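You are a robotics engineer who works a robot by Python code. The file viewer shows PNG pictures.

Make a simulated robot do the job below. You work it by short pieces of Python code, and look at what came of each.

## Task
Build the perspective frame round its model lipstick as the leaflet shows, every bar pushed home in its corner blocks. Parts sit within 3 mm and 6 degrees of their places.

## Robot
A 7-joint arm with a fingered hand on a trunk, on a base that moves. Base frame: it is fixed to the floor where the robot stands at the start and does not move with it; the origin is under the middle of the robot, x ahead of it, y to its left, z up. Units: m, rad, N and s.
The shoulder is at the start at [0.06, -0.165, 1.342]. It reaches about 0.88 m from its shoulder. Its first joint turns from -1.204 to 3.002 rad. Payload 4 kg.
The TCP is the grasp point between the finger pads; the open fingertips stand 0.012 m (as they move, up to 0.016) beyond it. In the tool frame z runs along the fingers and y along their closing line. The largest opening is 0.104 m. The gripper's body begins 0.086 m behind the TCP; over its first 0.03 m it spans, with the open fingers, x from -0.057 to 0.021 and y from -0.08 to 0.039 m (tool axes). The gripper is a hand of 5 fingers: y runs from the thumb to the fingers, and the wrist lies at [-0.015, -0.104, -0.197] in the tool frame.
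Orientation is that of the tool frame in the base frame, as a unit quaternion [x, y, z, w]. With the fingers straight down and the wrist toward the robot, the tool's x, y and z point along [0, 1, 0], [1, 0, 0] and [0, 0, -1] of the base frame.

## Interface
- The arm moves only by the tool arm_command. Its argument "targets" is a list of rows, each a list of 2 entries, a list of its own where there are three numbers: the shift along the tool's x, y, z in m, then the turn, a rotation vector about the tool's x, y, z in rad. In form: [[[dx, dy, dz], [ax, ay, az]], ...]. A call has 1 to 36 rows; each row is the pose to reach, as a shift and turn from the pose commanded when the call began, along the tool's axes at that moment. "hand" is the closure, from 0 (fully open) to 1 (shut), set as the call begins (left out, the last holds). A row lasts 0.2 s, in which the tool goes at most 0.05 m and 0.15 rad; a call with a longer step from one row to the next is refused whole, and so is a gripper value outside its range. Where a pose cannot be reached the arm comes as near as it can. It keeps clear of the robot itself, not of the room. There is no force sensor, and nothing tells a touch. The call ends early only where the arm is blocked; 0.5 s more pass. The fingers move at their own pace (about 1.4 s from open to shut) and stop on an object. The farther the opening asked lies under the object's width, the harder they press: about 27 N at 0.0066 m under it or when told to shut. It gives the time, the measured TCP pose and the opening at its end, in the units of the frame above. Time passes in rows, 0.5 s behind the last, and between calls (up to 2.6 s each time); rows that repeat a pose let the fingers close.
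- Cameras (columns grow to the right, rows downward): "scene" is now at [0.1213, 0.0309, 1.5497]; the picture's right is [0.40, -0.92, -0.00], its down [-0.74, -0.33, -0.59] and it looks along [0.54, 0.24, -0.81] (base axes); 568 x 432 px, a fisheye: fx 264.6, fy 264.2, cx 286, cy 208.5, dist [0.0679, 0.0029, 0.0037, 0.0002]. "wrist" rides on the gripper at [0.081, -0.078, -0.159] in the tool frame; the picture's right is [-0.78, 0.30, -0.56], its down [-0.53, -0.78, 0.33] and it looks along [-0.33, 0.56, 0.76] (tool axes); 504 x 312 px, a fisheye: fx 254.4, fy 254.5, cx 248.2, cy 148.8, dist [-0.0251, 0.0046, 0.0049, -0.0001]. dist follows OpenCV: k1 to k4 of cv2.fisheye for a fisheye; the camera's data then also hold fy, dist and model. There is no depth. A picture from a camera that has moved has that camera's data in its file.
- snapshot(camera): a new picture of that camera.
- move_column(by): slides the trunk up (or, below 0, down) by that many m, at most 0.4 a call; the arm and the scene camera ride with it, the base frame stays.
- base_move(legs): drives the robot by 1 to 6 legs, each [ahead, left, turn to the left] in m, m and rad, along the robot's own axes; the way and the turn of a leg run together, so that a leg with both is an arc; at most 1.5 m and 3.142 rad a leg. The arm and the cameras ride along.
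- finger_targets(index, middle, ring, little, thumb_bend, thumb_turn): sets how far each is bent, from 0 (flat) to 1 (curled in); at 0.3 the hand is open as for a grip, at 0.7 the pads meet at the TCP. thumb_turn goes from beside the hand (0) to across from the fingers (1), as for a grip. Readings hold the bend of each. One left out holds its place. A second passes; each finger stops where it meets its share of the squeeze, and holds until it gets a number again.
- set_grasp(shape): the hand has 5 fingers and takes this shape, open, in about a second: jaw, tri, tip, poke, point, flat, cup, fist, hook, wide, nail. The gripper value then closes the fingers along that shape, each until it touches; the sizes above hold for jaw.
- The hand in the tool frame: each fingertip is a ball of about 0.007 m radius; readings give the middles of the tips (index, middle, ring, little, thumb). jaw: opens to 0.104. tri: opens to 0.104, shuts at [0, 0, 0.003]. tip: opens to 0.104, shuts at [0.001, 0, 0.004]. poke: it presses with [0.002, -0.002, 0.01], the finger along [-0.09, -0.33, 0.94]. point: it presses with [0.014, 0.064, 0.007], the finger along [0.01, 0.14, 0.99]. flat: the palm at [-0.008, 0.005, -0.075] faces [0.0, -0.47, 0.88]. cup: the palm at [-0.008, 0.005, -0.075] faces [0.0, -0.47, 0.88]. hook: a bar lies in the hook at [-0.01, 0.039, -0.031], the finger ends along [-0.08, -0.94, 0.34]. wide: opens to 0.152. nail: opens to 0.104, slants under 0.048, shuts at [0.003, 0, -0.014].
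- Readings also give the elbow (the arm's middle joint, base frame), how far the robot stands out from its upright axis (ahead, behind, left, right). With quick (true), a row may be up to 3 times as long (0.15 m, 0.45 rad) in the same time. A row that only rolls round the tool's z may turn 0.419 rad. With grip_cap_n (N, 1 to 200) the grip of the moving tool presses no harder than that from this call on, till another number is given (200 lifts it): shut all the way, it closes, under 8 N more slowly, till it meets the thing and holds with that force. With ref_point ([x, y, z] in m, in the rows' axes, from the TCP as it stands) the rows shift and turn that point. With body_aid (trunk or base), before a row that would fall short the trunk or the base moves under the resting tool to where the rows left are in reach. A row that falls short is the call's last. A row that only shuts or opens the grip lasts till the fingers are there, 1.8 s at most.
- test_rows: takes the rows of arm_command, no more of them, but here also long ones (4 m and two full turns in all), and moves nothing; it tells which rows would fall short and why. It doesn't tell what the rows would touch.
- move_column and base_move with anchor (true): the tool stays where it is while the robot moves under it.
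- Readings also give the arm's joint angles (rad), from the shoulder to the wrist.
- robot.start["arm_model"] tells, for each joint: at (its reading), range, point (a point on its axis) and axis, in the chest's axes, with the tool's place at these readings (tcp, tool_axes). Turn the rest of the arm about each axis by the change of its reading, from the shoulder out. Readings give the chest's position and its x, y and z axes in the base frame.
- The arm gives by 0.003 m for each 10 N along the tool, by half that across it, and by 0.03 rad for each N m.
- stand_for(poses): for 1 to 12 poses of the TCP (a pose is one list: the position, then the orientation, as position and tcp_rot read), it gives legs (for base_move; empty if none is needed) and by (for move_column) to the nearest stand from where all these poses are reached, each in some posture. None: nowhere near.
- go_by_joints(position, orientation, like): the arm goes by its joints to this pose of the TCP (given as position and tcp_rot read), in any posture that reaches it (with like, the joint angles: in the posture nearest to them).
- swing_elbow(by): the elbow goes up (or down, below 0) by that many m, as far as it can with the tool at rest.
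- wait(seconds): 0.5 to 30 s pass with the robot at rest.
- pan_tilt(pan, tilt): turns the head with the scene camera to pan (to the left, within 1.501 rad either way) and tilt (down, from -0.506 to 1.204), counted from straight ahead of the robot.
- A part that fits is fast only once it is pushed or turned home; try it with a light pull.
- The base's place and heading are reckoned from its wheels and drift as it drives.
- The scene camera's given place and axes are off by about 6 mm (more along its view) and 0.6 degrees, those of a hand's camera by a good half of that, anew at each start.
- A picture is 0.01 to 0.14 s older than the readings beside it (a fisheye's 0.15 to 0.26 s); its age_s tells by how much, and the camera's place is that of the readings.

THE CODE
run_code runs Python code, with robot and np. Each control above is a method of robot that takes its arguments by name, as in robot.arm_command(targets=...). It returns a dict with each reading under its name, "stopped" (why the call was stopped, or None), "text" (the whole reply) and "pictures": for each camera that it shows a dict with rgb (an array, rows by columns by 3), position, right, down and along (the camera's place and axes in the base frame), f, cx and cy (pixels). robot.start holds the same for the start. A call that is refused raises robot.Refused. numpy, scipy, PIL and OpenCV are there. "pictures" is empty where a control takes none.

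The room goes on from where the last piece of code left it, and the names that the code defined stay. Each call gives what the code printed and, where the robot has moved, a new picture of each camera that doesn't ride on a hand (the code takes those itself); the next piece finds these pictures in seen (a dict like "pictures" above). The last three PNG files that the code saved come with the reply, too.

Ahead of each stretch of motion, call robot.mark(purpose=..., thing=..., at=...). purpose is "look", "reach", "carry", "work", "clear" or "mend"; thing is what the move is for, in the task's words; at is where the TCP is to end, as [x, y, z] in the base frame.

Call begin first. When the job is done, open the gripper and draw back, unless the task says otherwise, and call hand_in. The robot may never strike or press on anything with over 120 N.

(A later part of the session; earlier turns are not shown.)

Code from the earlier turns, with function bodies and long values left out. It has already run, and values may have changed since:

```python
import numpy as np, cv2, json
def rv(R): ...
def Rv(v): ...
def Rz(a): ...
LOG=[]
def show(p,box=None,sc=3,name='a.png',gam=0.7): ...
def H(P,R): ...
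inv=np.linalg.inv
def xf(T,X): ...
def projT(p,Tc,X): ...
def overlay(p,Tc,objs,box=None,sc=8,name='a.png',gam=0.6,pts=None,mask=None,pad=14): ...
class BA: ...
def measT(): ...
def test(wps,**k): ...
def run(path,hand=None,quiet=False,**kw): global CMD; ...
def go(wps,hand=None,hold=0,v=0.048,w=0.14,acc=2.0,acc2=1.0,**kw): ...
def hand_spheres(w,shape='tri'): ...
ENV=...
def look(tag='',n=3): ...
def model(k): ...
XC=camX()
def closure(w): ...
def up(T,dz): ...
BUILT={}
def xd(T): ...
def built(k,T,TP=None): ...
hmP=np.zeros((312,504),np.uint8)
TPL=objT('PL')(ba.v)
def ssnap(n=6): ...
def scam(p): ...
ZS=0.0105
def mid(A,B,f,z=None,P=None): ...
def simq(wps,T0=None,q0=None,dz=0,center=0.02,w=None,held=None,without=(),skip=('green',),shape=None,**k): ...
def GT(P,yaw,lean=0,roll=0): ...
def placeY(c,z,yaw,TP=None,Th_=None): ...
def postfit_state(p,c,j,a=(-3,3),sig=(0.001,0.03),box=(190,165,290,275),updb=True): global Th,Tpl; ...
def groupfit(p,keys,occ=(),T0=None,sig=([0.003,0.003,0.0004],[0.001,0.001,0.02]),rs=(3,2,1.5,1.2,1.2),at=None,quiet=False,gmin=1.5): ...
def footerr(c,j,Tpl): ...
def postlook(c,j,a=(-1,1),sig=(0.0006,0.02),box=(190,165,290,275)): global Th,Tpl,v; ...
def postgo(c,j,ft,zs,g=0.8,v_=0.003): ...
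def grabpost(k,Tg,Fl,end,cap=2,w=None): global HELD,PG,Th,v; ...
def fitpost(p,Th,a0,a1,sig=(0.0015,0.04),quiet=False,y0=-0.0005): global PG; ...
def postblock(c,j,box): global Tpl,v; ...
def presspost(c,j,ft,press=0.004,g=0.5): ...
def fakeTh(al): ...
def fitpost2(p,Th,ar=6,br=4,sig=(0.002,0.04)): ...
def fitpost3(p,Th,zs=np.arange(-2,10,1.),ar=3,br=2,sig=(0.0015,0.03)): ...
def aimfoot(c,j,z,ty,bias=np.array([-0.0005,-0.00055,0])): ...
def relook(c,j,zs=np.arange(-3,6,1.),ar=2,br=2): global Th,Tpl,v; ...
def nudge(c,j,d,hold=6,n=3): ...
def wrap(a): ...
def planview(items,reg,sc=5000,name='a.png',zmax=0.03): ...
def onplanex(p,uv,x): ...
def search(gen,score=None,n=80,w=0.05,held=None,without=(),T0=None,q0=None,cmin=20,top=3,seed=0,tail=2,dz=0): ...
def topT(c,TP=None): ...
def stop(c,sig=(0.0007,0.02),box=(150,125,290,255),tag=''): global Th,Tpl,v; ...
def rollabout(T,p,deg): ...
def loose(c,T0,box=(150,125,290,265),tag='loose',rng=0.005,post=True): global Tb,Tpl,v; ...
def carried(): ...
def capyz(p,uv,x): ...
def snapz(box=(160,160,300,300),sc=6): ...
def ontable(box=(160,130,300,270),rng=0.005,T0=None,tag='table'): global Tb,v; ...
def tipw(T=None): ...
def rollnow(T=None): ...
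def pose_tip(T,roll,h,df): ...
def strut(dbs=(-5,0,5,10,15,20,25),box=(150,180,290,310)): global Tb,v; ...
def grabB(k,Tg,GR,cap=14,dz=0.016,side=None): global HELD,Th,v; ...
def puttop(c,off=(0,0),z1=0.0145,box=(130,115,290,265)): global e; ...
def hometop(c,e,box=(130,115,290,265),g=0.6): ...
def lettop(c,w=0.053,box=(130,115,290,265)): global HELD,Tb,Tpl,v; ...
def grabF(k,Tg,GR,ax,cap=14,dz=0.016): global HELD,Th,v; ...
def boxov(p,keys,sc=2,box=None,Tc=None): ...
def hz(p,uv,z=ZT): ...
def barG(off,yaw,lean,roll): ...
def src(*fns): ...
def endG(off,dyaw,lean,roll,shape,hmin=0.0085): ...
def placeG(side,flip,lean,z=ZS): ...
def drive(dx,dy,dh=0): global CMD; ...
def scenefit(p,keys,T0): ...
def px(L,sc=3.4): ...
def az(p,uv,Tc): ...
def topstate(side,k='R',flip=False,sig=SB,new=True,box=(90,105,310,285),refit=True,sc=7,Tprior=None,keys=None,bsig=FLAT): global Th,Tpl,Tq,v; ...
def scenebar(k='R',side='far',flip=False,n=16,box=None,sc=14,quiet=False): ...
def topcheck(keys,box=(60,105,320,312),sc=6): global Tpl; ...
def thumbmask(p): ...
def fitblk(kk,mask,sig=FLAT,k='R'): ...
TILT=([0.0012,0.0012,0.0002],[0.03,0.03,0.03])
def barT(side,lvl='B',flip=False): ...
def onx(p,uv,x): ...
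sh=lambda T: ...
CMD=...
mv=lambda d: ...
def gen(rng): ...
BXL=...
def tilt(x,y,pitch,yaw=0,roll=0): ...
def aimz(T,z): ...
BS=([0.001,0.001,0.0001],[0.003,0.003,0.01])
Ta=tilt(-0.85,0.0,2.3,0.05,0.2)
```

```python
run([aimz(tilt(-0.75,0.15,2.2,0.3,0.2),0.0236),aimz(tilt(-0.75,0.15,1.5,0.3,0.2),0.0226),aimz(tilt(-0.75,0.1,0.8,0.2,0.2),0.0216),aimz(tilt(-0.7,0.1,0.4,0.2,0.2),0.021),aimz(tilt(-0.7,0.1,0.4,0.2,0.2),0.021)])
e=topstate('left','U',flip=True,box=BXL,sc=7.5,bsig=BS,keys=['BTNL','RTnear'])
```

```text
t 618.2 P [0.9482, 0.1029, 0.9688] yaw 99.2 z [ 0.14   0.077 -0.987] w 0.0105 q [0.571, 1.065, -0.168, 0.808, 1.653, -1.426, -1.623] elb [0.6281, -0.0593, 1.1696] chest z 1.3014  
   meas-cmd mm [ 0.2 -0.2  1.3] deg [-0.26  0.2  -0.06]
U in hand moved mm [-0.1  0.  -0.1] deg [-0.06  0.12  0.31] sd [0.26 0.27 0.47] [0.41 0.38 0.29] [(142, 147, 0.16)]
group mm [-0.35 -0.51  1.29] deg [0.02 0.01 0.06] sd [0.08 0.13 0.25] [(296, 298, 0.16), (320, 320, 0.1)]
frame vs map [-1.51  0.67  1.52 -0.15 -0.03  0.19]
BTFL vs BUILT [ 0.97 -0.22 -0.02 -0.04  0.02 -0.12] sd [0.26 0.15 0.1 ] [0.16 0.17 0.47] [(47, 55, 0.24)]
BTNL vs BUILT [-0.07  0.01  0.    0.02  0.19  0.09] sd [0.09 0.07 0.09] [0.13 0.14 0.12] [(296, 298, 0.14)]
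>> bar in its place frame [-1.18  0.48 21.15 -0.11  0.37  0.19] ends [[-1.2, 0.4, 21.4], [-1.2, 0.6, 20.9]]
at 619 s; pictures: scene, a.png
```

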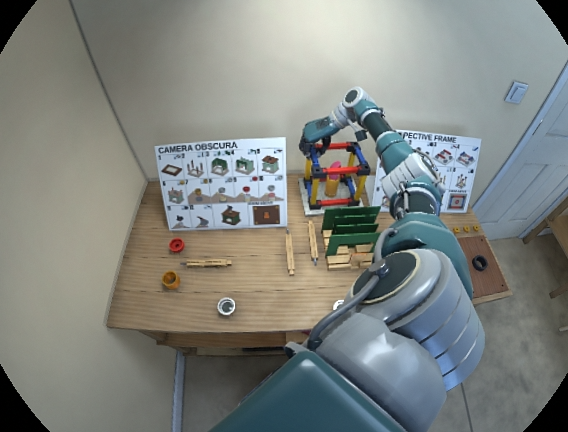

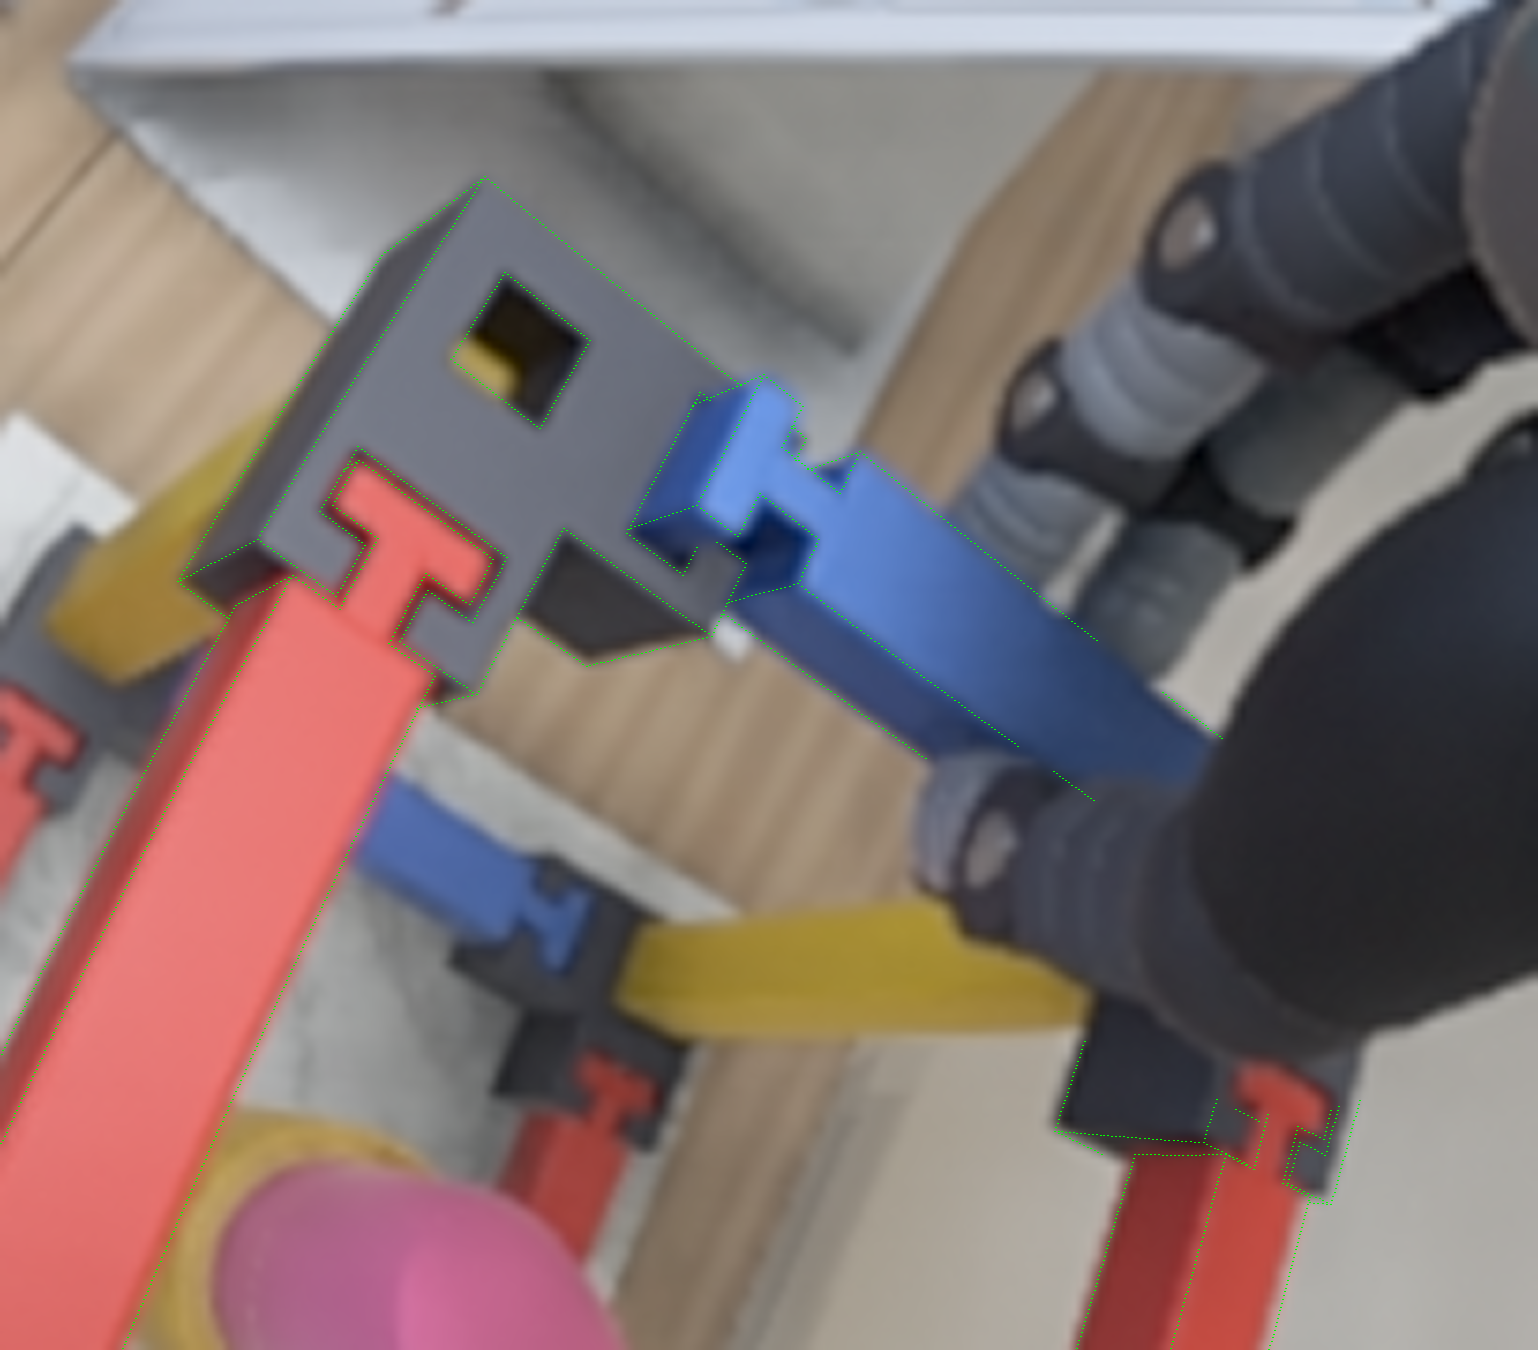

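```python
robot.mark(purpose='work',thing='blue bar',at=[0.948,0.103,0.957])
Ta=tilt(-1.15,0.3,0.1,0.1,-0.1)
go([(aimz(Ta,0.016),0.004),(aimz(Ta,ZS-0.0015),0.003)],w=0.02,acc=1,acc2=0.5,hold=1)
e=topstate('left','U',flip=True,box=BXL,sc=7.5,bsig=TILT,keys=['BTNL','RTnear'])
```

```text
t 620.1 P [0.9484, 0.1037, 0.9581] yaw 99.2 z [ 0.14   0.077 -0.987] w 0.0105 q [0.579, 1.045, -0.173, 0.773, 1.642, -1.419, -1.653] elb [0.6301, -0.0531, 1.167] chest z 1.3014  
   meas-cmd mm [0.4 0.1 2.8] deg [-0.3   0.47  0.04]
U in hand moved mm [ 0.1  0.1 -0.1] deg [-0.93  0.05  0.06] sd [0.3  0.27 0.48] [0.44 0.41 0.31] [(129, 150, 0.18)]
group mm [-0.34 -0.13  0.84] deg [-0.01  0.04  0.23] sd [0.09 0.15 0.26] [(308, 337, 0.31), (318, 327, 0.23)]
frame vs map [-1.05  1.08  1.62 -0.38  0.18  0.28]
BTFL vs BUILT [ 0.22  0.03 -0.   -1.61  1.69  1.66] sd [0.46 0.29 0.19] [0.59 0.9  0.85] [(47, 55, 0.26)]
BTNL vs BUILT [ 0.57 -1.07  0.12 -2.3  -1.32  0.06] sd [0.12 0.09 0.15] [0.18 0.2  0.11] [(326, 335, 0.16)]
>> bar in its place frame [-1.48 -0.05  9.96 -0.86  0.25  0.18] ends [[-1.5, -0.2, 10.1], [-1.5, 0.1, 9.8]]
at 620 s; pictures: scene, a.png
```

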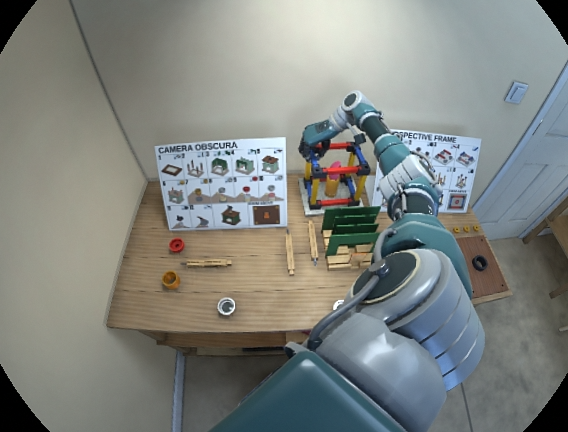

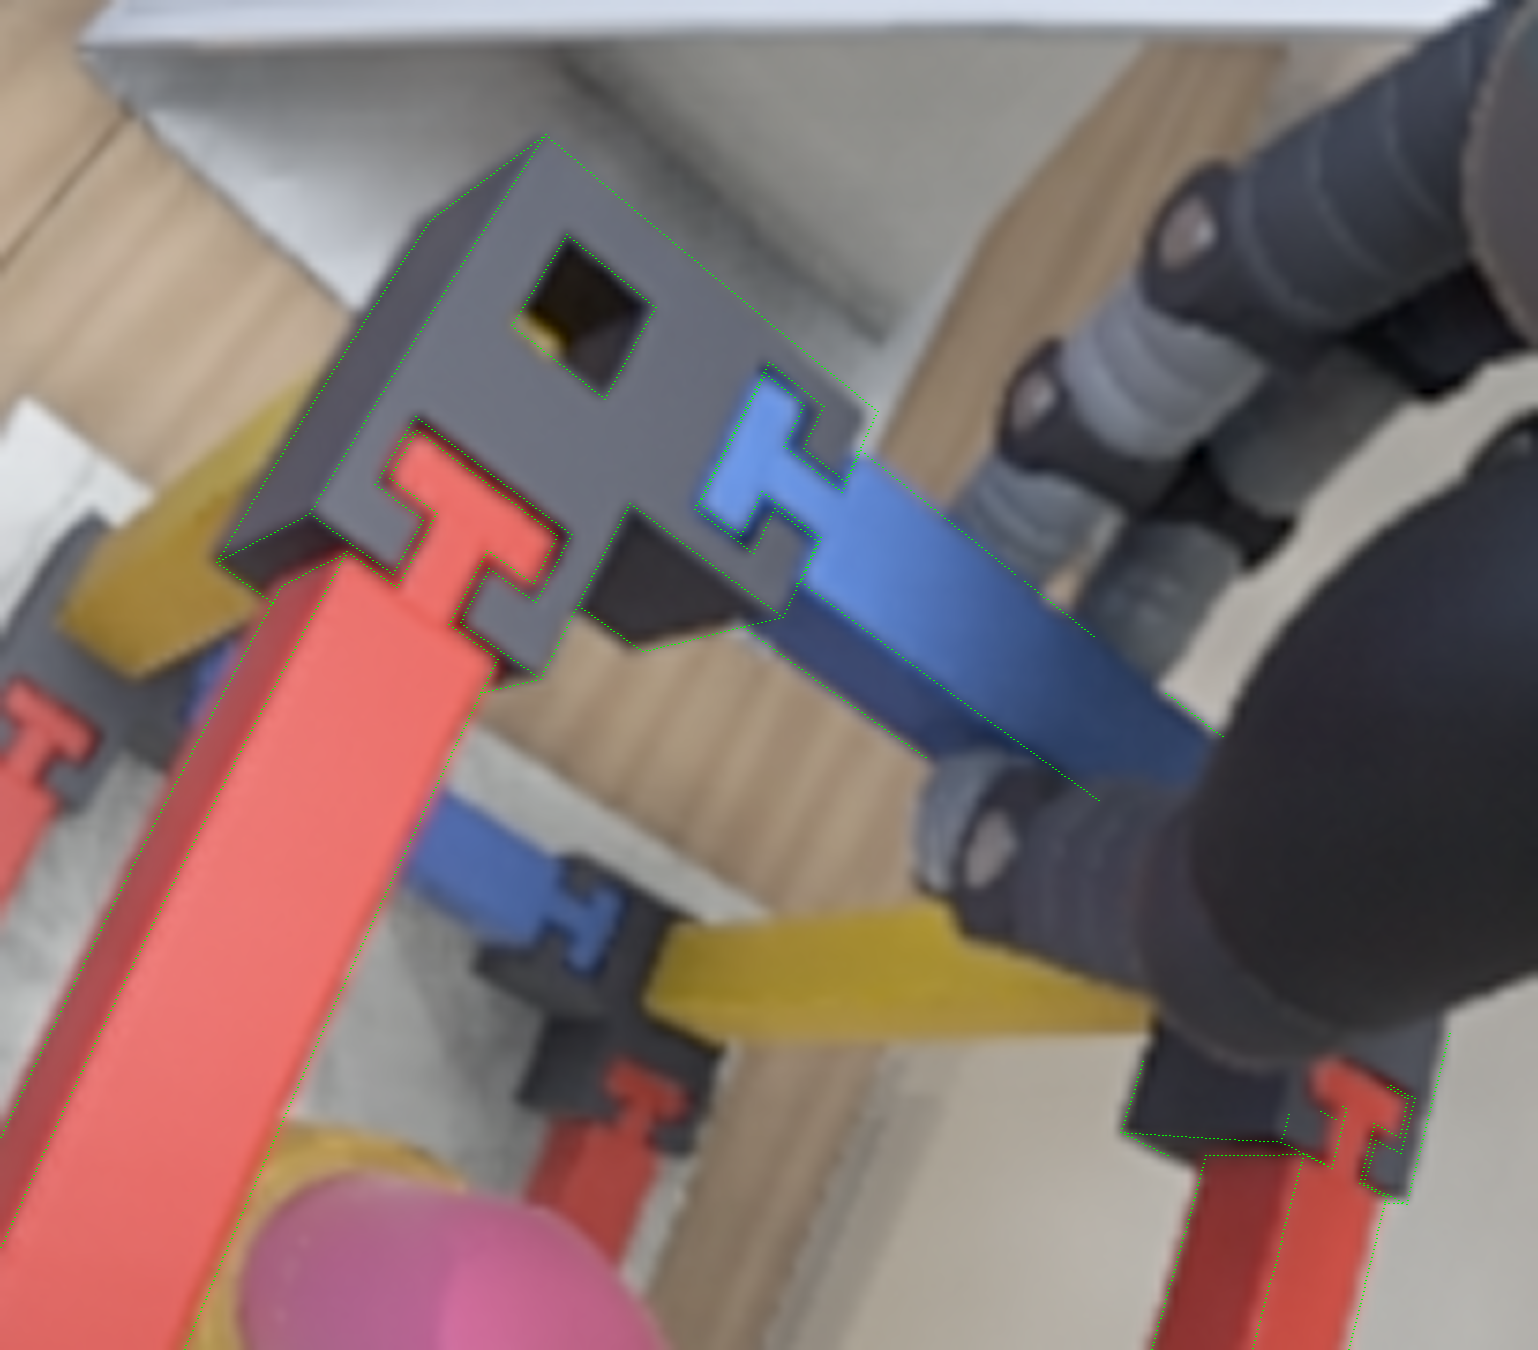

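```python
robot.mark(purpose='clear',thing='blue bar',at=[0.948,0.103,0.99])
run([up(CMD,0.0015),up(CMD,0.004),up(CMD,0.013),up(CMD,0.026),up(CMD,0.034),up(CMD,0.034)],hand=closure(0.030))
HELD=None
v=look('after top left',n=10); vFin1=v; built('UTleft',barT('left','BT')@H([0.001,0,ZS],np.eye(3)))
out=topcheck(['BTFL','BTNL','UTleft','RTfar','RTnear','BTNR','BTFR'],box=(30,120,310,312),sc=6)
s=ssnap(16); show(s,box=(290,125,390,225),sc=11,name='c.png')
for kk,T_ in out.items(): print(kk,xd(T_)[:3],'tilt',np.degrees(T_[:2,2]).round(2),'yaw',round(float(np.degrees(np.arctan2(T_[1,0],T_[0,0]))),2))
```

```text
t 621.6 P [0.9482, 0.1026, 0.9908] yaw 99.3 z [ 0.149  0.086 -0.985] w 0.0312 q [0.567, 1.087, -0.147, 0.852, 1.658, -1.447, -1.588] elb [0.6313, -0.0675, 1.1768] chest z 1.3014  
   meas-cmd mm [ 0.2 -1.   1.5] deg [ 0.2  -0.07  0.07]
frame vs map [-0.91  1.75  1.01 -0.25 -0.01  0.06]
BTFL vs BUILT [ 0.56  0.03  0.44  0.7   0.14 -0.3 ] sd [0.53 0.26 0.58] [0.53 0.54 0.55] [(72, 86, 0.14)]
BTNL vs BUILT [ 0.61 -0.36  1.03 -0.   -0.36  0.11] sd [0.17 0.12 0.32] [0.22 0.25 0.14] [(286, 289, 0.15)]
UTleft vs BUILT [-0.16 -0.23  0.23  0.95  0.07  0.27] sd [0.48 0.33 0.72] [0.56 0.81 0.41] [(136, 138, 0.11)]
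RTfar vs BUILT [-0.17  0.29 -0.29 -0.07 -0.1   0.12] sd [0.28 0.64 0.73] [0.57 0.74 0.68] [(130, 130, 0.09)]
RTnear vs BUILT [ 0.15 -0.17  0.39 -0.52 -0.2  -0.02] sd [0.21 0.12 0.5 ] [0.39 0.72 0.18] [(301, 303, 0.11)]
BTNR vs BUILT [ 0.6  -0.43  0.08  0.24 -0.23 -0.06] sd [0.7  0.39 0.99] [1.05 0.99 1.39] [(13, 14, 0.1)]
BTFR vs BUILT [-0.  0.  0.  0.  0.  0.] sd [1.5 1.5 1. ] [1.15 1.15 1.72] [None]
BTFL [ 61.97  80.38 155.79] tilt [-0.36 -2.43] yaw -179.09
BTNL [-59.64  80.02 156.47] tilt [ 0.31 -2.28] yaw -90.05
UTleft [  0.79  80.01 166.04] tilt [-0.02 -1.93] yaw 179.67
RTfar [ 62.19  -0.47 165.38] tilt [-1.19 -0.06] yaw -89.71
RTnear [-59.92  -1.   166.81] tilt [0.98 0.57] yaw -90.04
BTNR [-59.24 -81.18 155.59] tilt [0.91 0.65] yaw 0.67
BTFR [ 61.29 -80.34 155.66] tilt [-0.93 -0.17] yaw 90.03
at 622 s; pictures: scene, a.png, c.png
```

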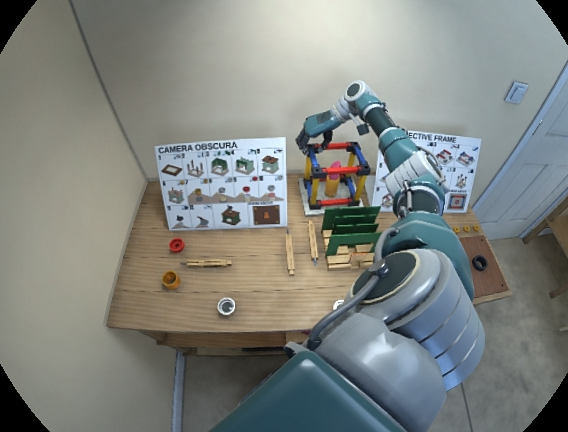

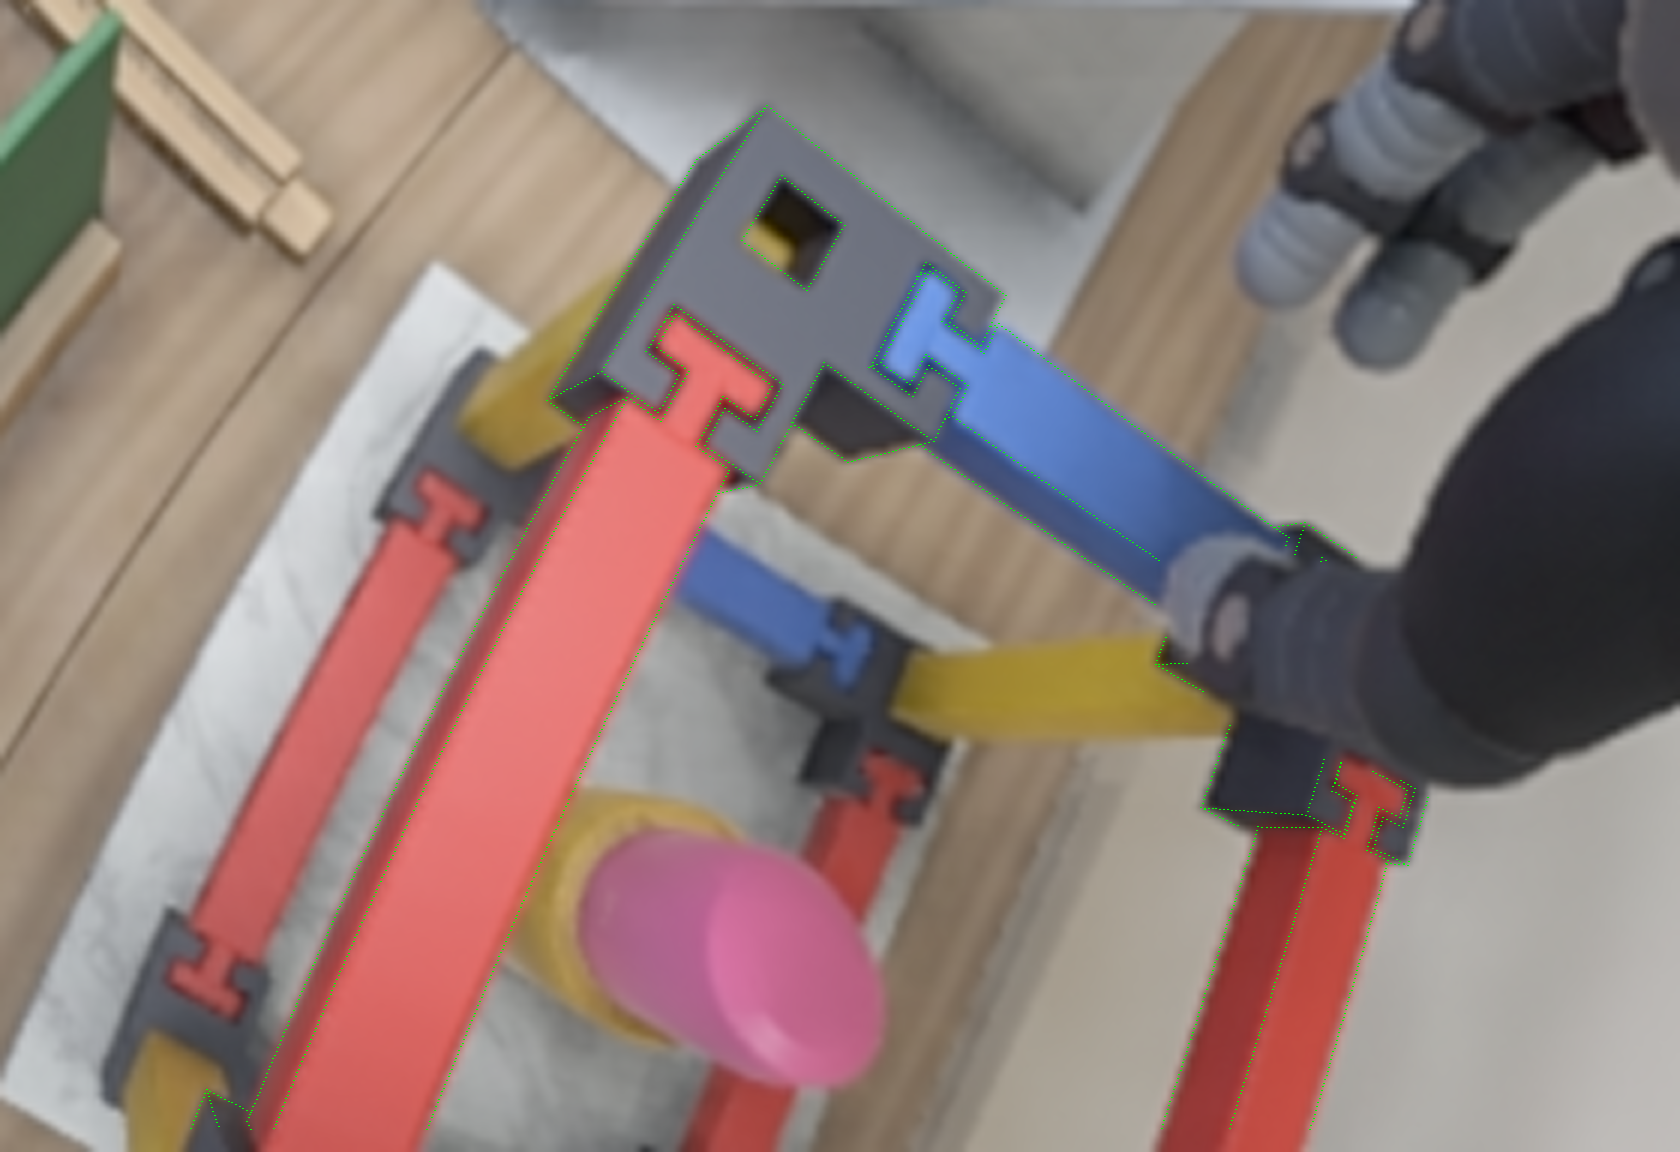

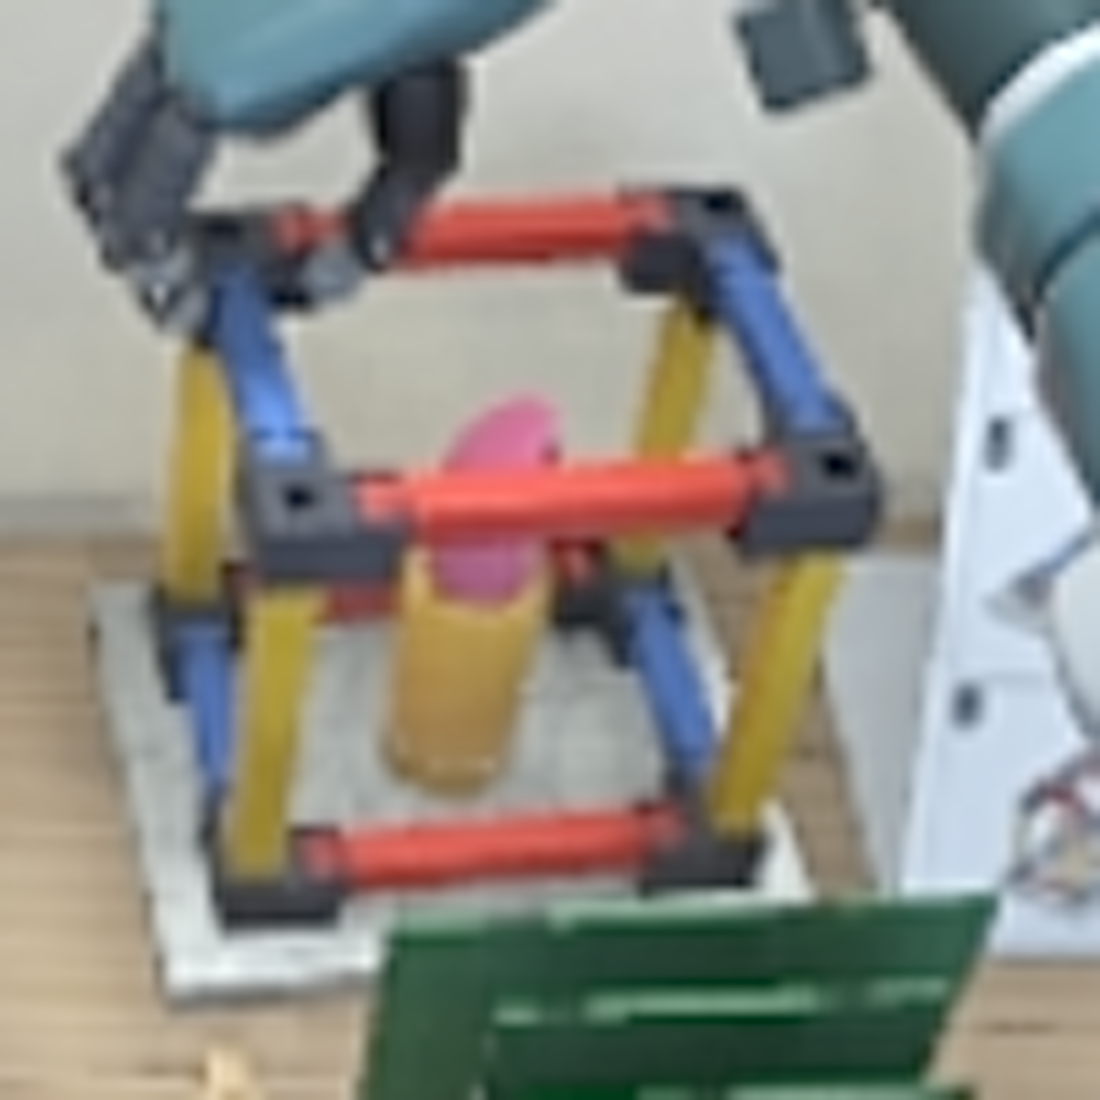

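```python
for kk in ('BTFL','BTNL','UTleft','RTfar','RTnear'): built(kk,out[kk])
PX_=np.array([[x,y,z] for x in np.linspace(-0.072,0.072,4) for y in np.linspace(-0.092,0.092,5) for z in (0,0.09,0.18)]); PW=xf(TPL,PX_)
res=[]
for x in (0.74,0.78,0.82):
  for y in (-0.1,-0.05,0,0.05):
    for z in (1.02,1.07):
      for yaw in (40,55,70,85,99):
        for lean in (0,8):
          T_=GT([x,y,z],yaw,lean,-3); u=projT(v,T_@XC,PW); ok=(u[:,0]>5)&(u[:,0]<499)&(u[:,1]>5)&(u[:,1]<307)
          ok[ok]&=hmP[u[ok,1].astype(int),u[ok,0].astype(int)]==0
          res.append((ok.mean()-0.001*abs(yaw-99)-0.3*abs(y-0.1),round(ok.mean(),2),x,y,z,yaw,lean))
res.sort(reverse=True); print(*res[:10],sep='\n')
```

```text
(np.float64(0.9059999999999999), np.float64(0.95), 0.82, 0, 1.07, 85, 8)
(np.float64(0.8959999999999999), np.float64(1.0), 0.82, -0.05, 1.07, 40, 8)
(np.float64(0.8959999999999999), np.float64(1.0), 0.82, -0.1, 1.07, 55, 8)
(np.float64(0.8959999999999999), np.float64(1.0), 0.78, -0.05, 1.07, 40, 8)
(np.float64(0.881), np.float64(1.0), 0.82, -0.1, 1.07, 40, 8)
(np.float64(0.881), np.float64(1.0), 0.82, -0.1, 1.07, 40, 0)
(np.float64(0.881), np.float64(1.0), 0.78, -0.1, 1.07, 40, 8)
(np.float64(0.8793333333333333), np.float64(0.98), 0.78, -0.1, 1.07, 55, 8)
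(np.float64(0.8793333333333332), np.float64(0.98), 0.74, -0.05, 1.07, 40, 8)
(np.float64(0.8776666666666666), np.float64(0.97), 0.82, -0.05, 1.07, 55, 8)
at 622 s; pictures: none, as the robot has not moved
```

```python
Tend=GT([0.79,-0.04,1.06],65,8,-3)
W1=mid(CMD,Tend,0.2,P=[0.91,0.07,1.035]); wp=[W1,Tend]
Q,E,M,C=simq(wp,center=0,w=0.104,skip=('green','table')); print(C,M.min(),Q[-1].round(2))
C2=simq(wp,center=0,w=0.06,skip=('green','table'))[3]; print(C2)
if test(wp) and C2.min()>8:
    robot.mark(purpose='clear',thing='perspective frame',at=Tend[:3,3].round(3).tolist())
    go(wp,hand=0.0,hold=1)
    v=look('final',n=12); vFin2=v; show(v,name='b.png',sc=3.2)
    sF=ssnap(20); show(sF,box=(290,125,390,225),sc=11,name='c.png')
```

```text
[ 24  39  55  73  87 102 112 115] 0.4086068991667956 [-0.74  0.84  1.2   1.82  1.53 -1.38 -0.83]
[ 30  44  57  72  88 105 118 121]
8 rows: ok
t 624.6 P [0.7902, -0.0393, 1.0609] yaw 65.4 z [ 0.145 -0.007 -0.989] w 0.0983 q [-0.569, 0.805, 1.176, 1.813, 1.436, -1.51, -0.836] elb [0.4478, -0.1897, 1.111] chest z 1.3011  
   meas-cmd mm [0.2 0.7 0.9] deg [0.22 0.15 0.02]
at 625 s; pictures: scene, b.png, c.png
```

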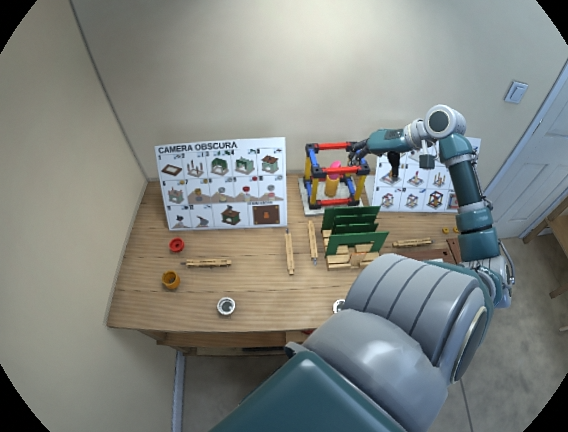

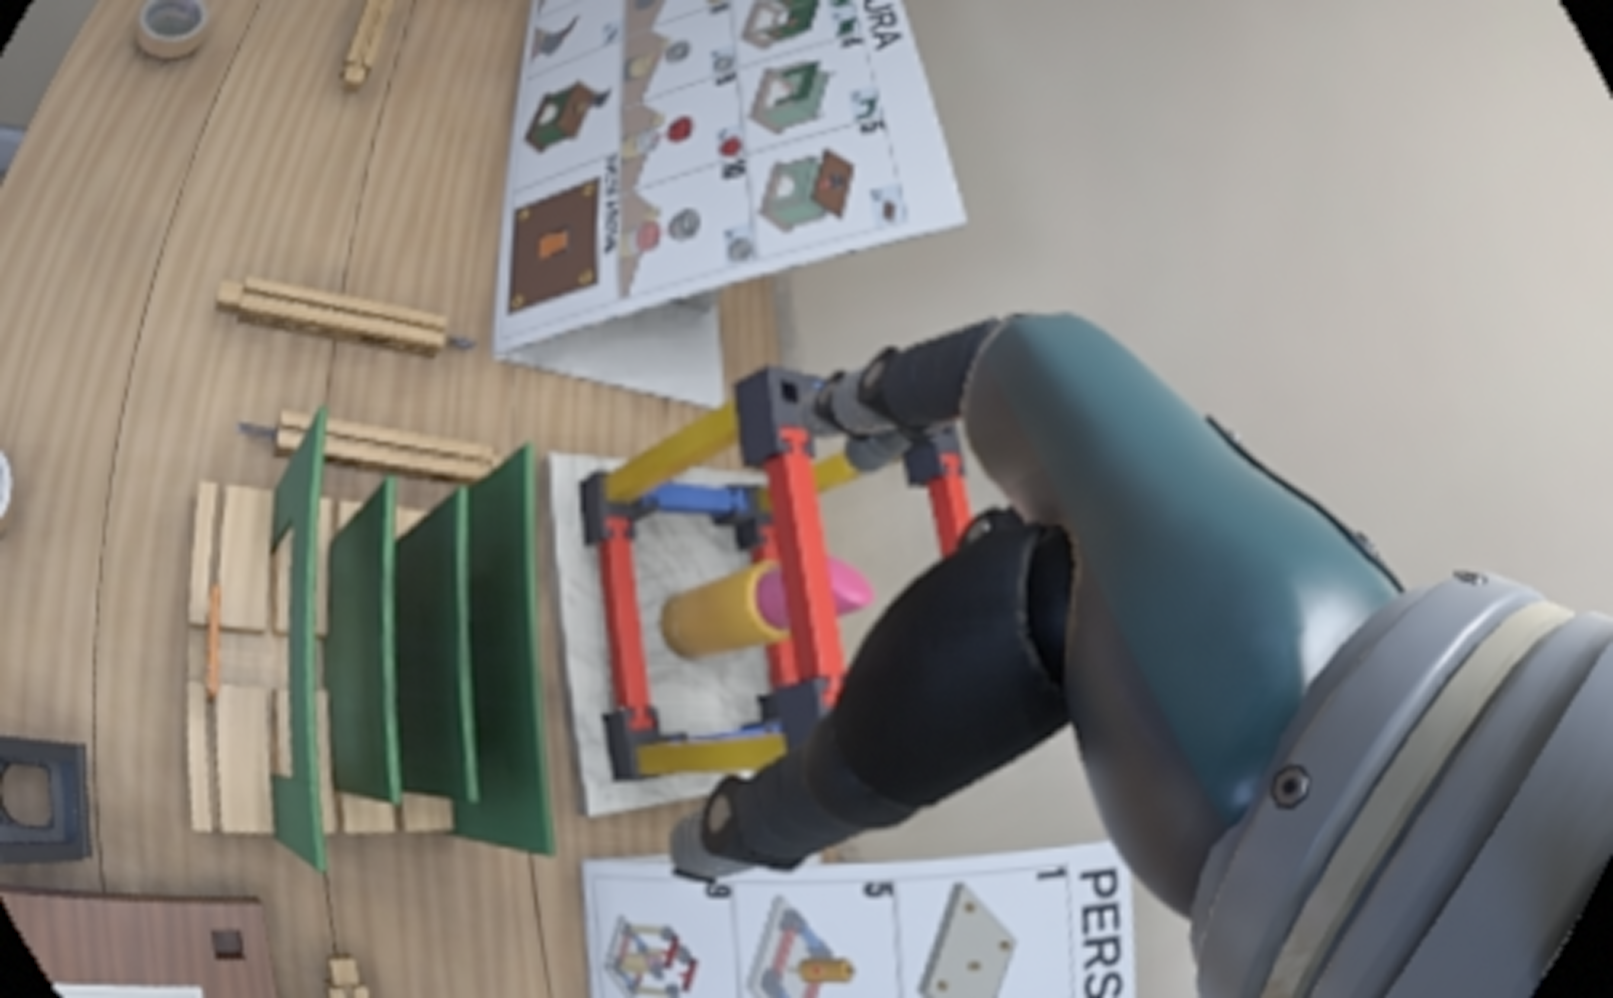

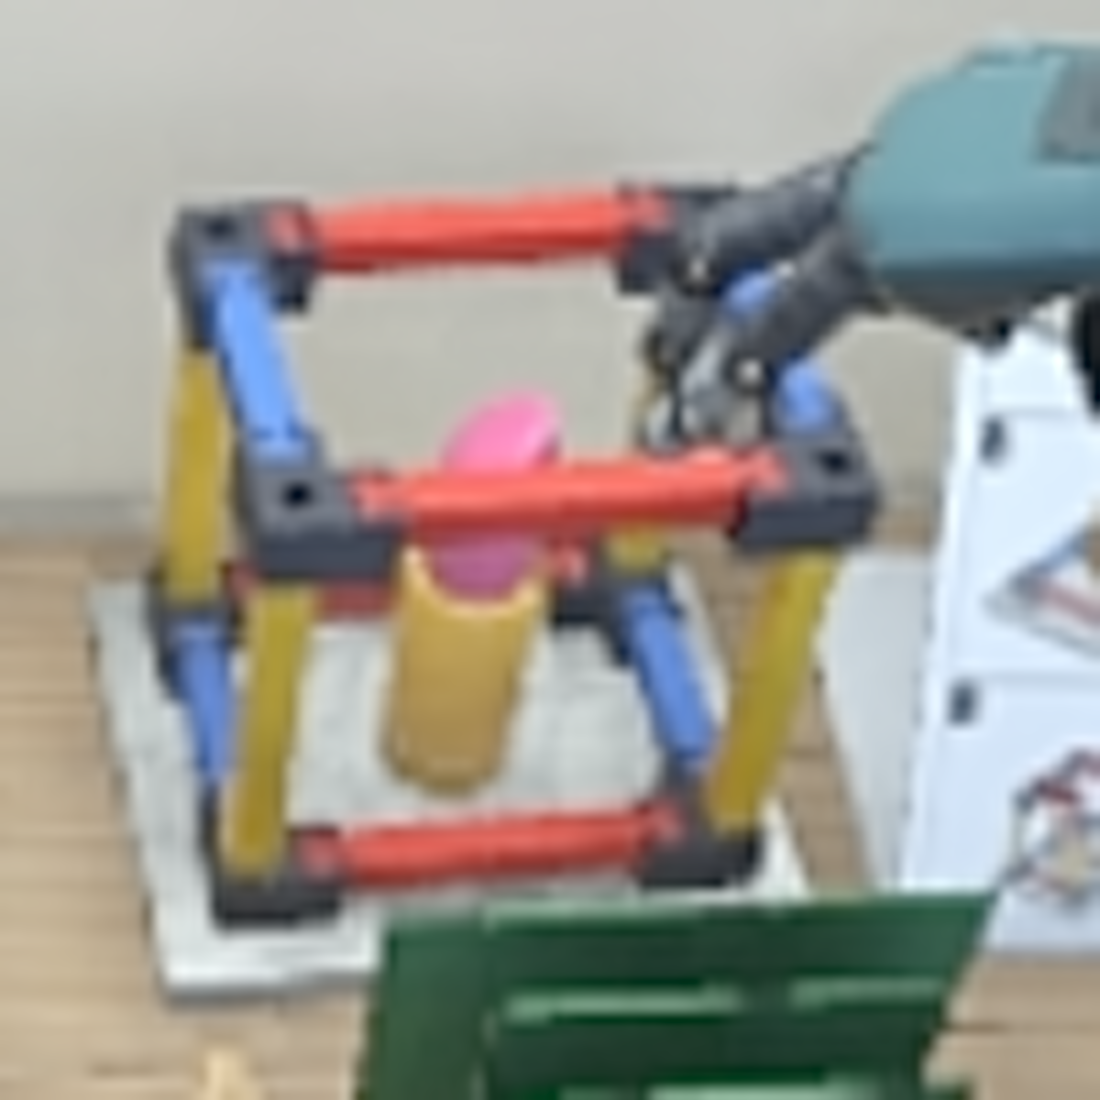

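```python
def spheremask(p,Tc,Tm,w,f,pad=1.5):
    S_,_=hand_spheres(w,'tri'); m=np.zeros(p['rgb'].shape[:2],np.uint8); X_=xf(Tm,S_[:,:3]); Z=xf(inv(Tc),X_)
    for u,z_,r_ in zip(projT(p,Tc,X_),Z,S_[:,3]):
        if z_[2]>0.03: cv2.circle(m,(int(round(u[0])),int(round(u[1]))),int(r_/np.linalg.norm(z_)*f+pad),1,-1)
    return m
m2=np.zeros_like(hmP); poly=np.array([[810,385],[880,340],[1000,305],[1100,305],[1613,560],[1613,998],[1190,998],[1190,915],[1065,730],[800,880],[665,890],[665,815],[710,765],[800,735],[850,645],[905,580],[985,500],[960,445],[880,480],[835,470],[835,440],[808,425]])/3.2
cv2.fillPoly(m2,[np.round(poly).astype(np.int32)],1)
vR=[l['p'] for l in LOG if l['tag']=='after top right'][-1]
VW=[(vFin1,vFin1['T']@XC,hmP,1.5),(vFin2,vFin2['T']@XC,m2,1.5),(sF,scam(sF),spheremask(sF,scam(sF),measT(),0.1,264.6,2.5),3),(s,scam(s),spheremask(s,scam(s),vFin1['T'],0.031,264.6,2.5),3),(vR,vR['T']@XC,hmP,1.5)]
NOM={}
for kk,T_ in BUILT.items():
    yaw=90*round(np.degrees(np.arctan2(T_[1,0],T_[0,0]))/90); P_=T_[:3,3]
    z={'B':0.1545 if kk[1]=='T' else 0,'R':0.165 if kk[1]=='T' else 0.0105,'U':0.165 if kk[1]=='T' else 0.0105,'Y':0.09}.get(kk[0])
    if z is not None: NOM[kk]=H([0.06*round(P_[0]/0.06),0.08*round(P_[1]/0.08),z],Rz(yaw))
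print(list(NOM))
b=BA()
for i in range(len(VW)): b.add('v%d'%i,np.zeros(6),[0.004,0.004,0.003,0.002,0.002,0.01])
for kk in NOM: b.add(kk,np.zeros(6),[0.002,0.002,0.0012,0.03,0.03,0.03])
fv=lambda v_,i:H(TPL[:3,3]+v_['v%d'%i][:3],Rv(v_['v%d'%i][3:])@TPL[:3,:3])
fp=lambda v_,kk:H(BUILT[kk][:3,3]+v_[kk][:3],Rv(v_[kk][3:])@BUILT[kk][:3,:3])
lip=np.array([[-0.021,0.021,-0.021,0.021,0,0.088],[-0.018,0.018,-0.018,0.018,0.088,0.152]])
pans=[(ENV[n][0],np.array([[-ENV[n][1][0],ENV[n][1][0],-ENV[n][1][1]-0.003,ENV[n][1][1]+0.003,-ENV[n][1][2],ENV[n][1][2]+0.004]])) for n in ('pan0',)]
for i,(p,Tc,mk,gm) in enumerate(VW):
    if i>=2 and i<4: b.v['v%d'%i][:3]=[-0.001,0.002,0]
    keys=[kk for kk in NOM if not(i==4 and kk in('UTleft','BTFL','BTNL','YFL','YNL','RTfar','RTnear'))]
    oc=lambda v_,i,key:[(fv(v_,i)@fp(v_,x),model(x[0])[1]) for x in NOM if x!=key and not(i==4 and x=='UTleft')]+[(fv(v_,i),lip)]+pans
    b.edge(p,['v%d'%i],(lambda v_,Tc=Tc:Tc),(lambda v_,i=i:fv(v_,i)),lambda v_:model('P'),mask=mk,gmin=gm,occ=(lambda v_,i=i:oc(v_,i,None)))
    for kk in keys:
        b.edge(p,['v%d'%i,kk],(lambda v_,Tc=Tc:Tc),(lambda v_,i=i,kk=kk:fv(v_,i)@fp(v_,kk)),(lambda v_,kk=kk:model(kk[0])),mask=mk,gmin=gm,occ=(lambda v_,i=i,kk=kk:oc(v_,i,kk)))
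b.solve((2.5,2,1.5,1.2,1.2)); bF=b
for i in range(len(VW)): print('view',i,(b.v['v%d'%i][:3]*1e3).round(1),np.degrees(b.v['v%d'%i][3:]).round(2))
for kk in NOM:
    T_=fp(b.v,kk); c=np.array([[0,0,{'B':0.0127,'R':0.0074,'U':0.0074,'Y':0}[kk[0]]]]); d=(xf(T_,c)-xf(NOM[kk],c))[0]*1000; r_=np.degrees(rv(T_[:3,:3]@NOM[kk][:3,:3].T))
    print('%-8s'%kk,'off',d.round(1),'|%.1f| mm'%np.linalg.norm(d),'rot',r_.round(1),'|%.1f| deg'%np.linalg.norm(r_),'sd',(b.sd(kk)[:3]*1e3).round(1))
```

```text
['BFL', 'BFR', 'BNL', 'BNR', 'RBfar', 'RBnear', 'UBleft', 'UBright', 'YFL', 'YFR', 'YNR', 'YNL', 'BTFL', 'BTFR', 'BTNR', 'BTNL', 'RTfar', 'RTnear', 'UTright', 'UTleft']
view 0 [-0.5  1.6  0.8] [0.14 0.11 0.2 ]
view 1 [0.9 2.7 0. ] [-0.06  0.04  0.1 ]
view 2 [ 1.1  3.  -1.3] [-0.01 -0.09  0.18]
view 3 [ 1.3  3.  -1.5] [-0.03 -0.1   0.16]
view 4 [ 0.1 -1.3  0. ] [-0.01 -0.1   0.09]
BFL      off [ 0.3  0.5 -0.3] |0.6| mm rot [ 1.  -1.6  1.7] |2.5| deg sd [0.4 0.3 0.5]
BFR      off [-0.1 -0.4  0.5] |0.6| mm rot [ 0.6 -1.5 -1.2] |2.0| deg sd [0.4 0.3 0.5]
BNL      off [-0.  -0.2  0.4] |0.5| mm rot [ 2.2 -0.2 -0.2] |2.2| deg sd [0.2 0.3 0.5]
BNR      off [ 0.2  0.2 -0.4] |0.5| mm rot [-0.9  1.1  1.6] |2.1| deg sd [0.2 0.2 0.4]
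RBfar    off [0.2 0.1 0. ] |0.3| mm rot [ 0.2 -0.6  0. ] |0.7| deg sd [0.2 0.2 0.4]
RBnear   off [-0.6  0.4 -0.4] |0.8| mm rot [-0.2  1.2 -0.3] |1.2| deg sd [0.2 0.2 0.3]
UBleft   off [ 0.1  0.2 -0.4] |0.4| mm rot [-0.8 -0.2  0. ] |0.8| deg sd [0.4 0.3 0.6]
UBright  off [-0.1  0.8  0.4] |0.9| mm rot [ 0.7 -0.5 -0.4] |0.9| deg sd [0.2 0.3 0.5]
YFL      off [0.7 0.7 0.9] |1.4| mm rot [-0.7  0.4  0.9] |1.2| deg sd [0.5 0.3 0.8]
YFR      off [-0.2 -0.1  0.4] |0.5| mm rot [-0.1 -0.6 -0.7] |0.9| deg sd [0.7 0.5 1. ]
YNR      off [ 0.3 -0.4  0.5] |0.7| mm rot [ 0.4  0.2 -0.3] |0.5| deg sd [0.3 0.2 0.5]
YNL      off [0.  0.3 0.3] |0.5| mm rot [ 0.2 -0.  -0.2] |0.2| deg sd [0.2 0.2 0.7]
BTFL     off [0.9 0.7 1.6] |1.9| mm rot [ 4.1 -0.3  2.9] |5.1| deg sd [0.5 0.3 0.5]
BTFR     off [ 0.9 -0.6  1.6] |1.9| mm rot [ 0.3 -0.8 -0.2] |0.9| deg sd [0.3 0.3 0.4]
BTNR     off [-0.  -0.   2.1] |2.1| mm rot [-1.5 -0.7  0.8] |1.8| deg sd [0.3 0.3 0.4]
BTNL     off [-0.1 -0.5  1.8] |1.8| mm rot [1.6 0.3 0.4] |1.7| deg sd [0.3 0.3 0.3]
RTfar    off [ 2.3 -2.8 -0.3] |3.6| mm rot [-0.6 -1.4 -0.2] |1.5| deg sd [0.6 0.4 0.6]
RTnear   off [-0.2 -0.4  1. ] |1.1| mm rot [-0.2  0.9 -0.1] |0.9| deg sd [0.2 0.3 0.3]
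UTright  off [ 0.3 -1.1 -0. ] |1.2| mm rot [-0.4  1.2 -0.3] |1.3| deg sd [0.3 0.4 0.6]
UTleft   off [ 0.7 -0.8  0.4] |1.1| mm rot [ 0.8 -0.6 -1.3] |1.7| deg sd [0.5 0.3 0.5]
at 625 s; pictures: none, as the robot has not moved
```

```python
def bigfit(VW,skip={},keysall=None,rs=(2,1.5,1.2,1.2),sigp=[0.002,0.002,0.0012,0.03,0.03,0.03]):
    b=BA(); keysall=keysall or list(NOM)
    for i in range(len(VW)): b.add('v%d'%i,np.zeros(6),[0.004,0.004,0.003,0.002,0.002,0.01])
    for kk in NOM: b.add(kk,np.zeros(6),sigp if kk[1]=='T' or kk[0]=='Y' else [0.0005,0.0005,0.0003,0.003,0.003,0.015])
    for i,(p,Tc,mk,gm,T0) in enumerate(VW):
        b.v['v%d'%i][:3]=T0[:3,3]-TPL[:3,3]; b.v['v%d'%i][3:]=rv(T0[:3,:3]@TPL[:3,:3].T)
        gone=skip.get(i,((),()))[1]
        oc=lambda v_,i,key,gone=gone:[(fv(v_,i)@fp(v_,x),model(x[0])[1]) for x in NOM if x!=key and x not in gone]+[(fv(v_,i),lip)]+pans
        b.edge(p,['v%d'%i],(lambda v_,Tc=Tc:Tc),(lambda v_,i=i:fv(v_,i)),lambda v_:model('P'),mask=mk,gmin=gm,occ=(lambda v_,i=i,oc=oc:oc(v_,i,None)))
        for kk in keysall:
            if kk in skip.get(i,((),()))[0] or kk in gone: continue
            b.edge(p,['v%d'%i,kk],(lambda v_,Tc=Tc:Tc),(lambda v_,i=i,kk=kk:fv(v_,i)@fp(v_,kk)),(lambda v_,kk=kk:model(kk[0])),mask=mk,gmin=gm,occ=(lambda v_,i=i,kk=kk,oc=oc:oc(v_,i,kk)))
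    b.solve(rs)
    for i in range(len(VW)): print('view',i,(b.v['v%d'%i][:3]*1e3).round(1),np.degrees(b.v['v%d'%i][3:]).round(2))
    for kk in NOM:
        if not(kk[1]=='T' or kk[0]=='Y'): continue
        T_=fp(b.v,kk); c=np.array([[0,0,{'B':0.0127,'R':0.0074,'U':0.0074,'Y':0}[kk[0]]]]); d=(xf(T_,c)-xf(NOM[kk],c))[0]*1000; r_=np.degrees(rv(T_[:3,:3]@NOM[kk][:3,:3].T))
        print('%-8s'%kk,'off',d.round(1),'|%.1f| mm'%np.linalg.norm(d),'rot',r_.round(1),'|%.1f| deg'%np.linalg.norm(r_),'sd',(b.sd(kk)[:3]*1e3).round(1),np.degrees(b.sd(kk)[3:]).round(1))
    return b
vw=lambda p,mk,i:(p,p['T']@XC,mk,1.5,fv(bF.v,i))
VW2=[vw(vFin1,hmP,0),vw(vFin2,m2,1),vw(vR,hmP,4)]
b2=bigfit(VW2,skip={2:(('BTFL','BTNL','YFL','YNL'),('UTleft',))})
ims=[]
for i,box in ((0,(205,190,285,290)),(1,(215,100,320,240))):
    p,Tc,mk,_,_=VW2[i]; overlay(p,Tc,[(fv(b2.v,i)@fp(b2.v,kk),*model(kk[0])) for kk in NOM if kk[1]=='T' or kk[0]=='Y'],box=box,sc=11,name='ab'[i]+'.png',gam=0.55,mask=mk)
pg=[l['p'] for l in LOG if l['tag']=='grip U4'][-1]; show(pg,box=(375,20,504,195),sc=8,name='c.png')
```

```text
view 0 [-0.6  1.8  0.9] [-0.07 -0.01  0.17]
view 1 [ 1.1  3.1 -0.7] [-0.01 -0.07  0.23]
view 2 [ 0.1 -1.1  0.4] [ 0.14 -0.09 -0.01]
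YFL      off [1.1 0.3 0.4] |1.2| mm rot [-0.3  0.4  1.2] |1.3| deg sd [1.  0.5 1.1] [0.5 1.  1.2]
YFR      off [-0.1 -0.4 -0. ] |0.4| mm rot [ 0.1 -0.7 -0.2] |0.7| deg sd [0.7 1.4 1.2] [1.3 0.7 1.5]
YNR      off [ 0.6 -0.3  0.3] |0.7| mm rot [0.1 0.4 0.2] |0.4| deg sd [0.4 0.2 0.5] [0.2 0.4 0.9]
YNL      off [0.2 0.  1.4] |1.4| mm rot [ 0.   0.  -0.2] |0.2| deg sd [0.2 0.3 0.8] [0.3 0.3 0.7]
BTFL     off [ 1.1 -0.3  2.2] |2.5| mm rot [ 3.2 -0.5  1.1] |3.5| deg sd [0.6 0.3 0.6] [0.6 0.5 0.6]
BTFR     off [ 1.  -0.1  1.8] |2.1| mm rot [ 0.2 -0.9  0. ] |0.9| deg sd [0.3 0.3 0.5] [0.3 0.4 0.2]
BTNR     off [ 0.3 -0.3  2.2] |2.3| mm rot [-1.4  1.   0.2] |1.8| deg sd [0.4 0.3 0.4] [0.5 0.6 0.7]
BTNL     off [ 0.3 -0.2  2.6] |2.7| mm rot [ 2.5  0.2 -0.2] |2.5| deg sd [0.2 0.3 0.3] [0.3 0.2 0.1]
RTfar    off [ 1.5 -0.2  1. ] |1.8| mm rot [-0.4 -1.5  0. ] |1.6| deg sd [0.2 0.2 0.3] [0.3 0.4 0.1]
RTnear   off [ 0.  -0.4  1.8] |1.8| mm rot [0.  0.7 0. ] |0.7| deg sd [0.2 0.2 0.3] [0.2 0.3 0.1]
UTright  off [ 0.4 -0.6  0.5] |0.8| mm rot [-0.4  1.7 -0.4] |1.8| deg sd [0.3 0.5 0.9] [0.7 0.7 0.4]
UTleft   off [ 0.6 -0.1  1.8] |1.9| mm rot [ 1.7 -0.5 -0.8] |2.0| deg sd [0.6 0.5 0.8] [0.6 1.  0.5]
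at 625 s; pictures: a.png, b.png, c.png
```

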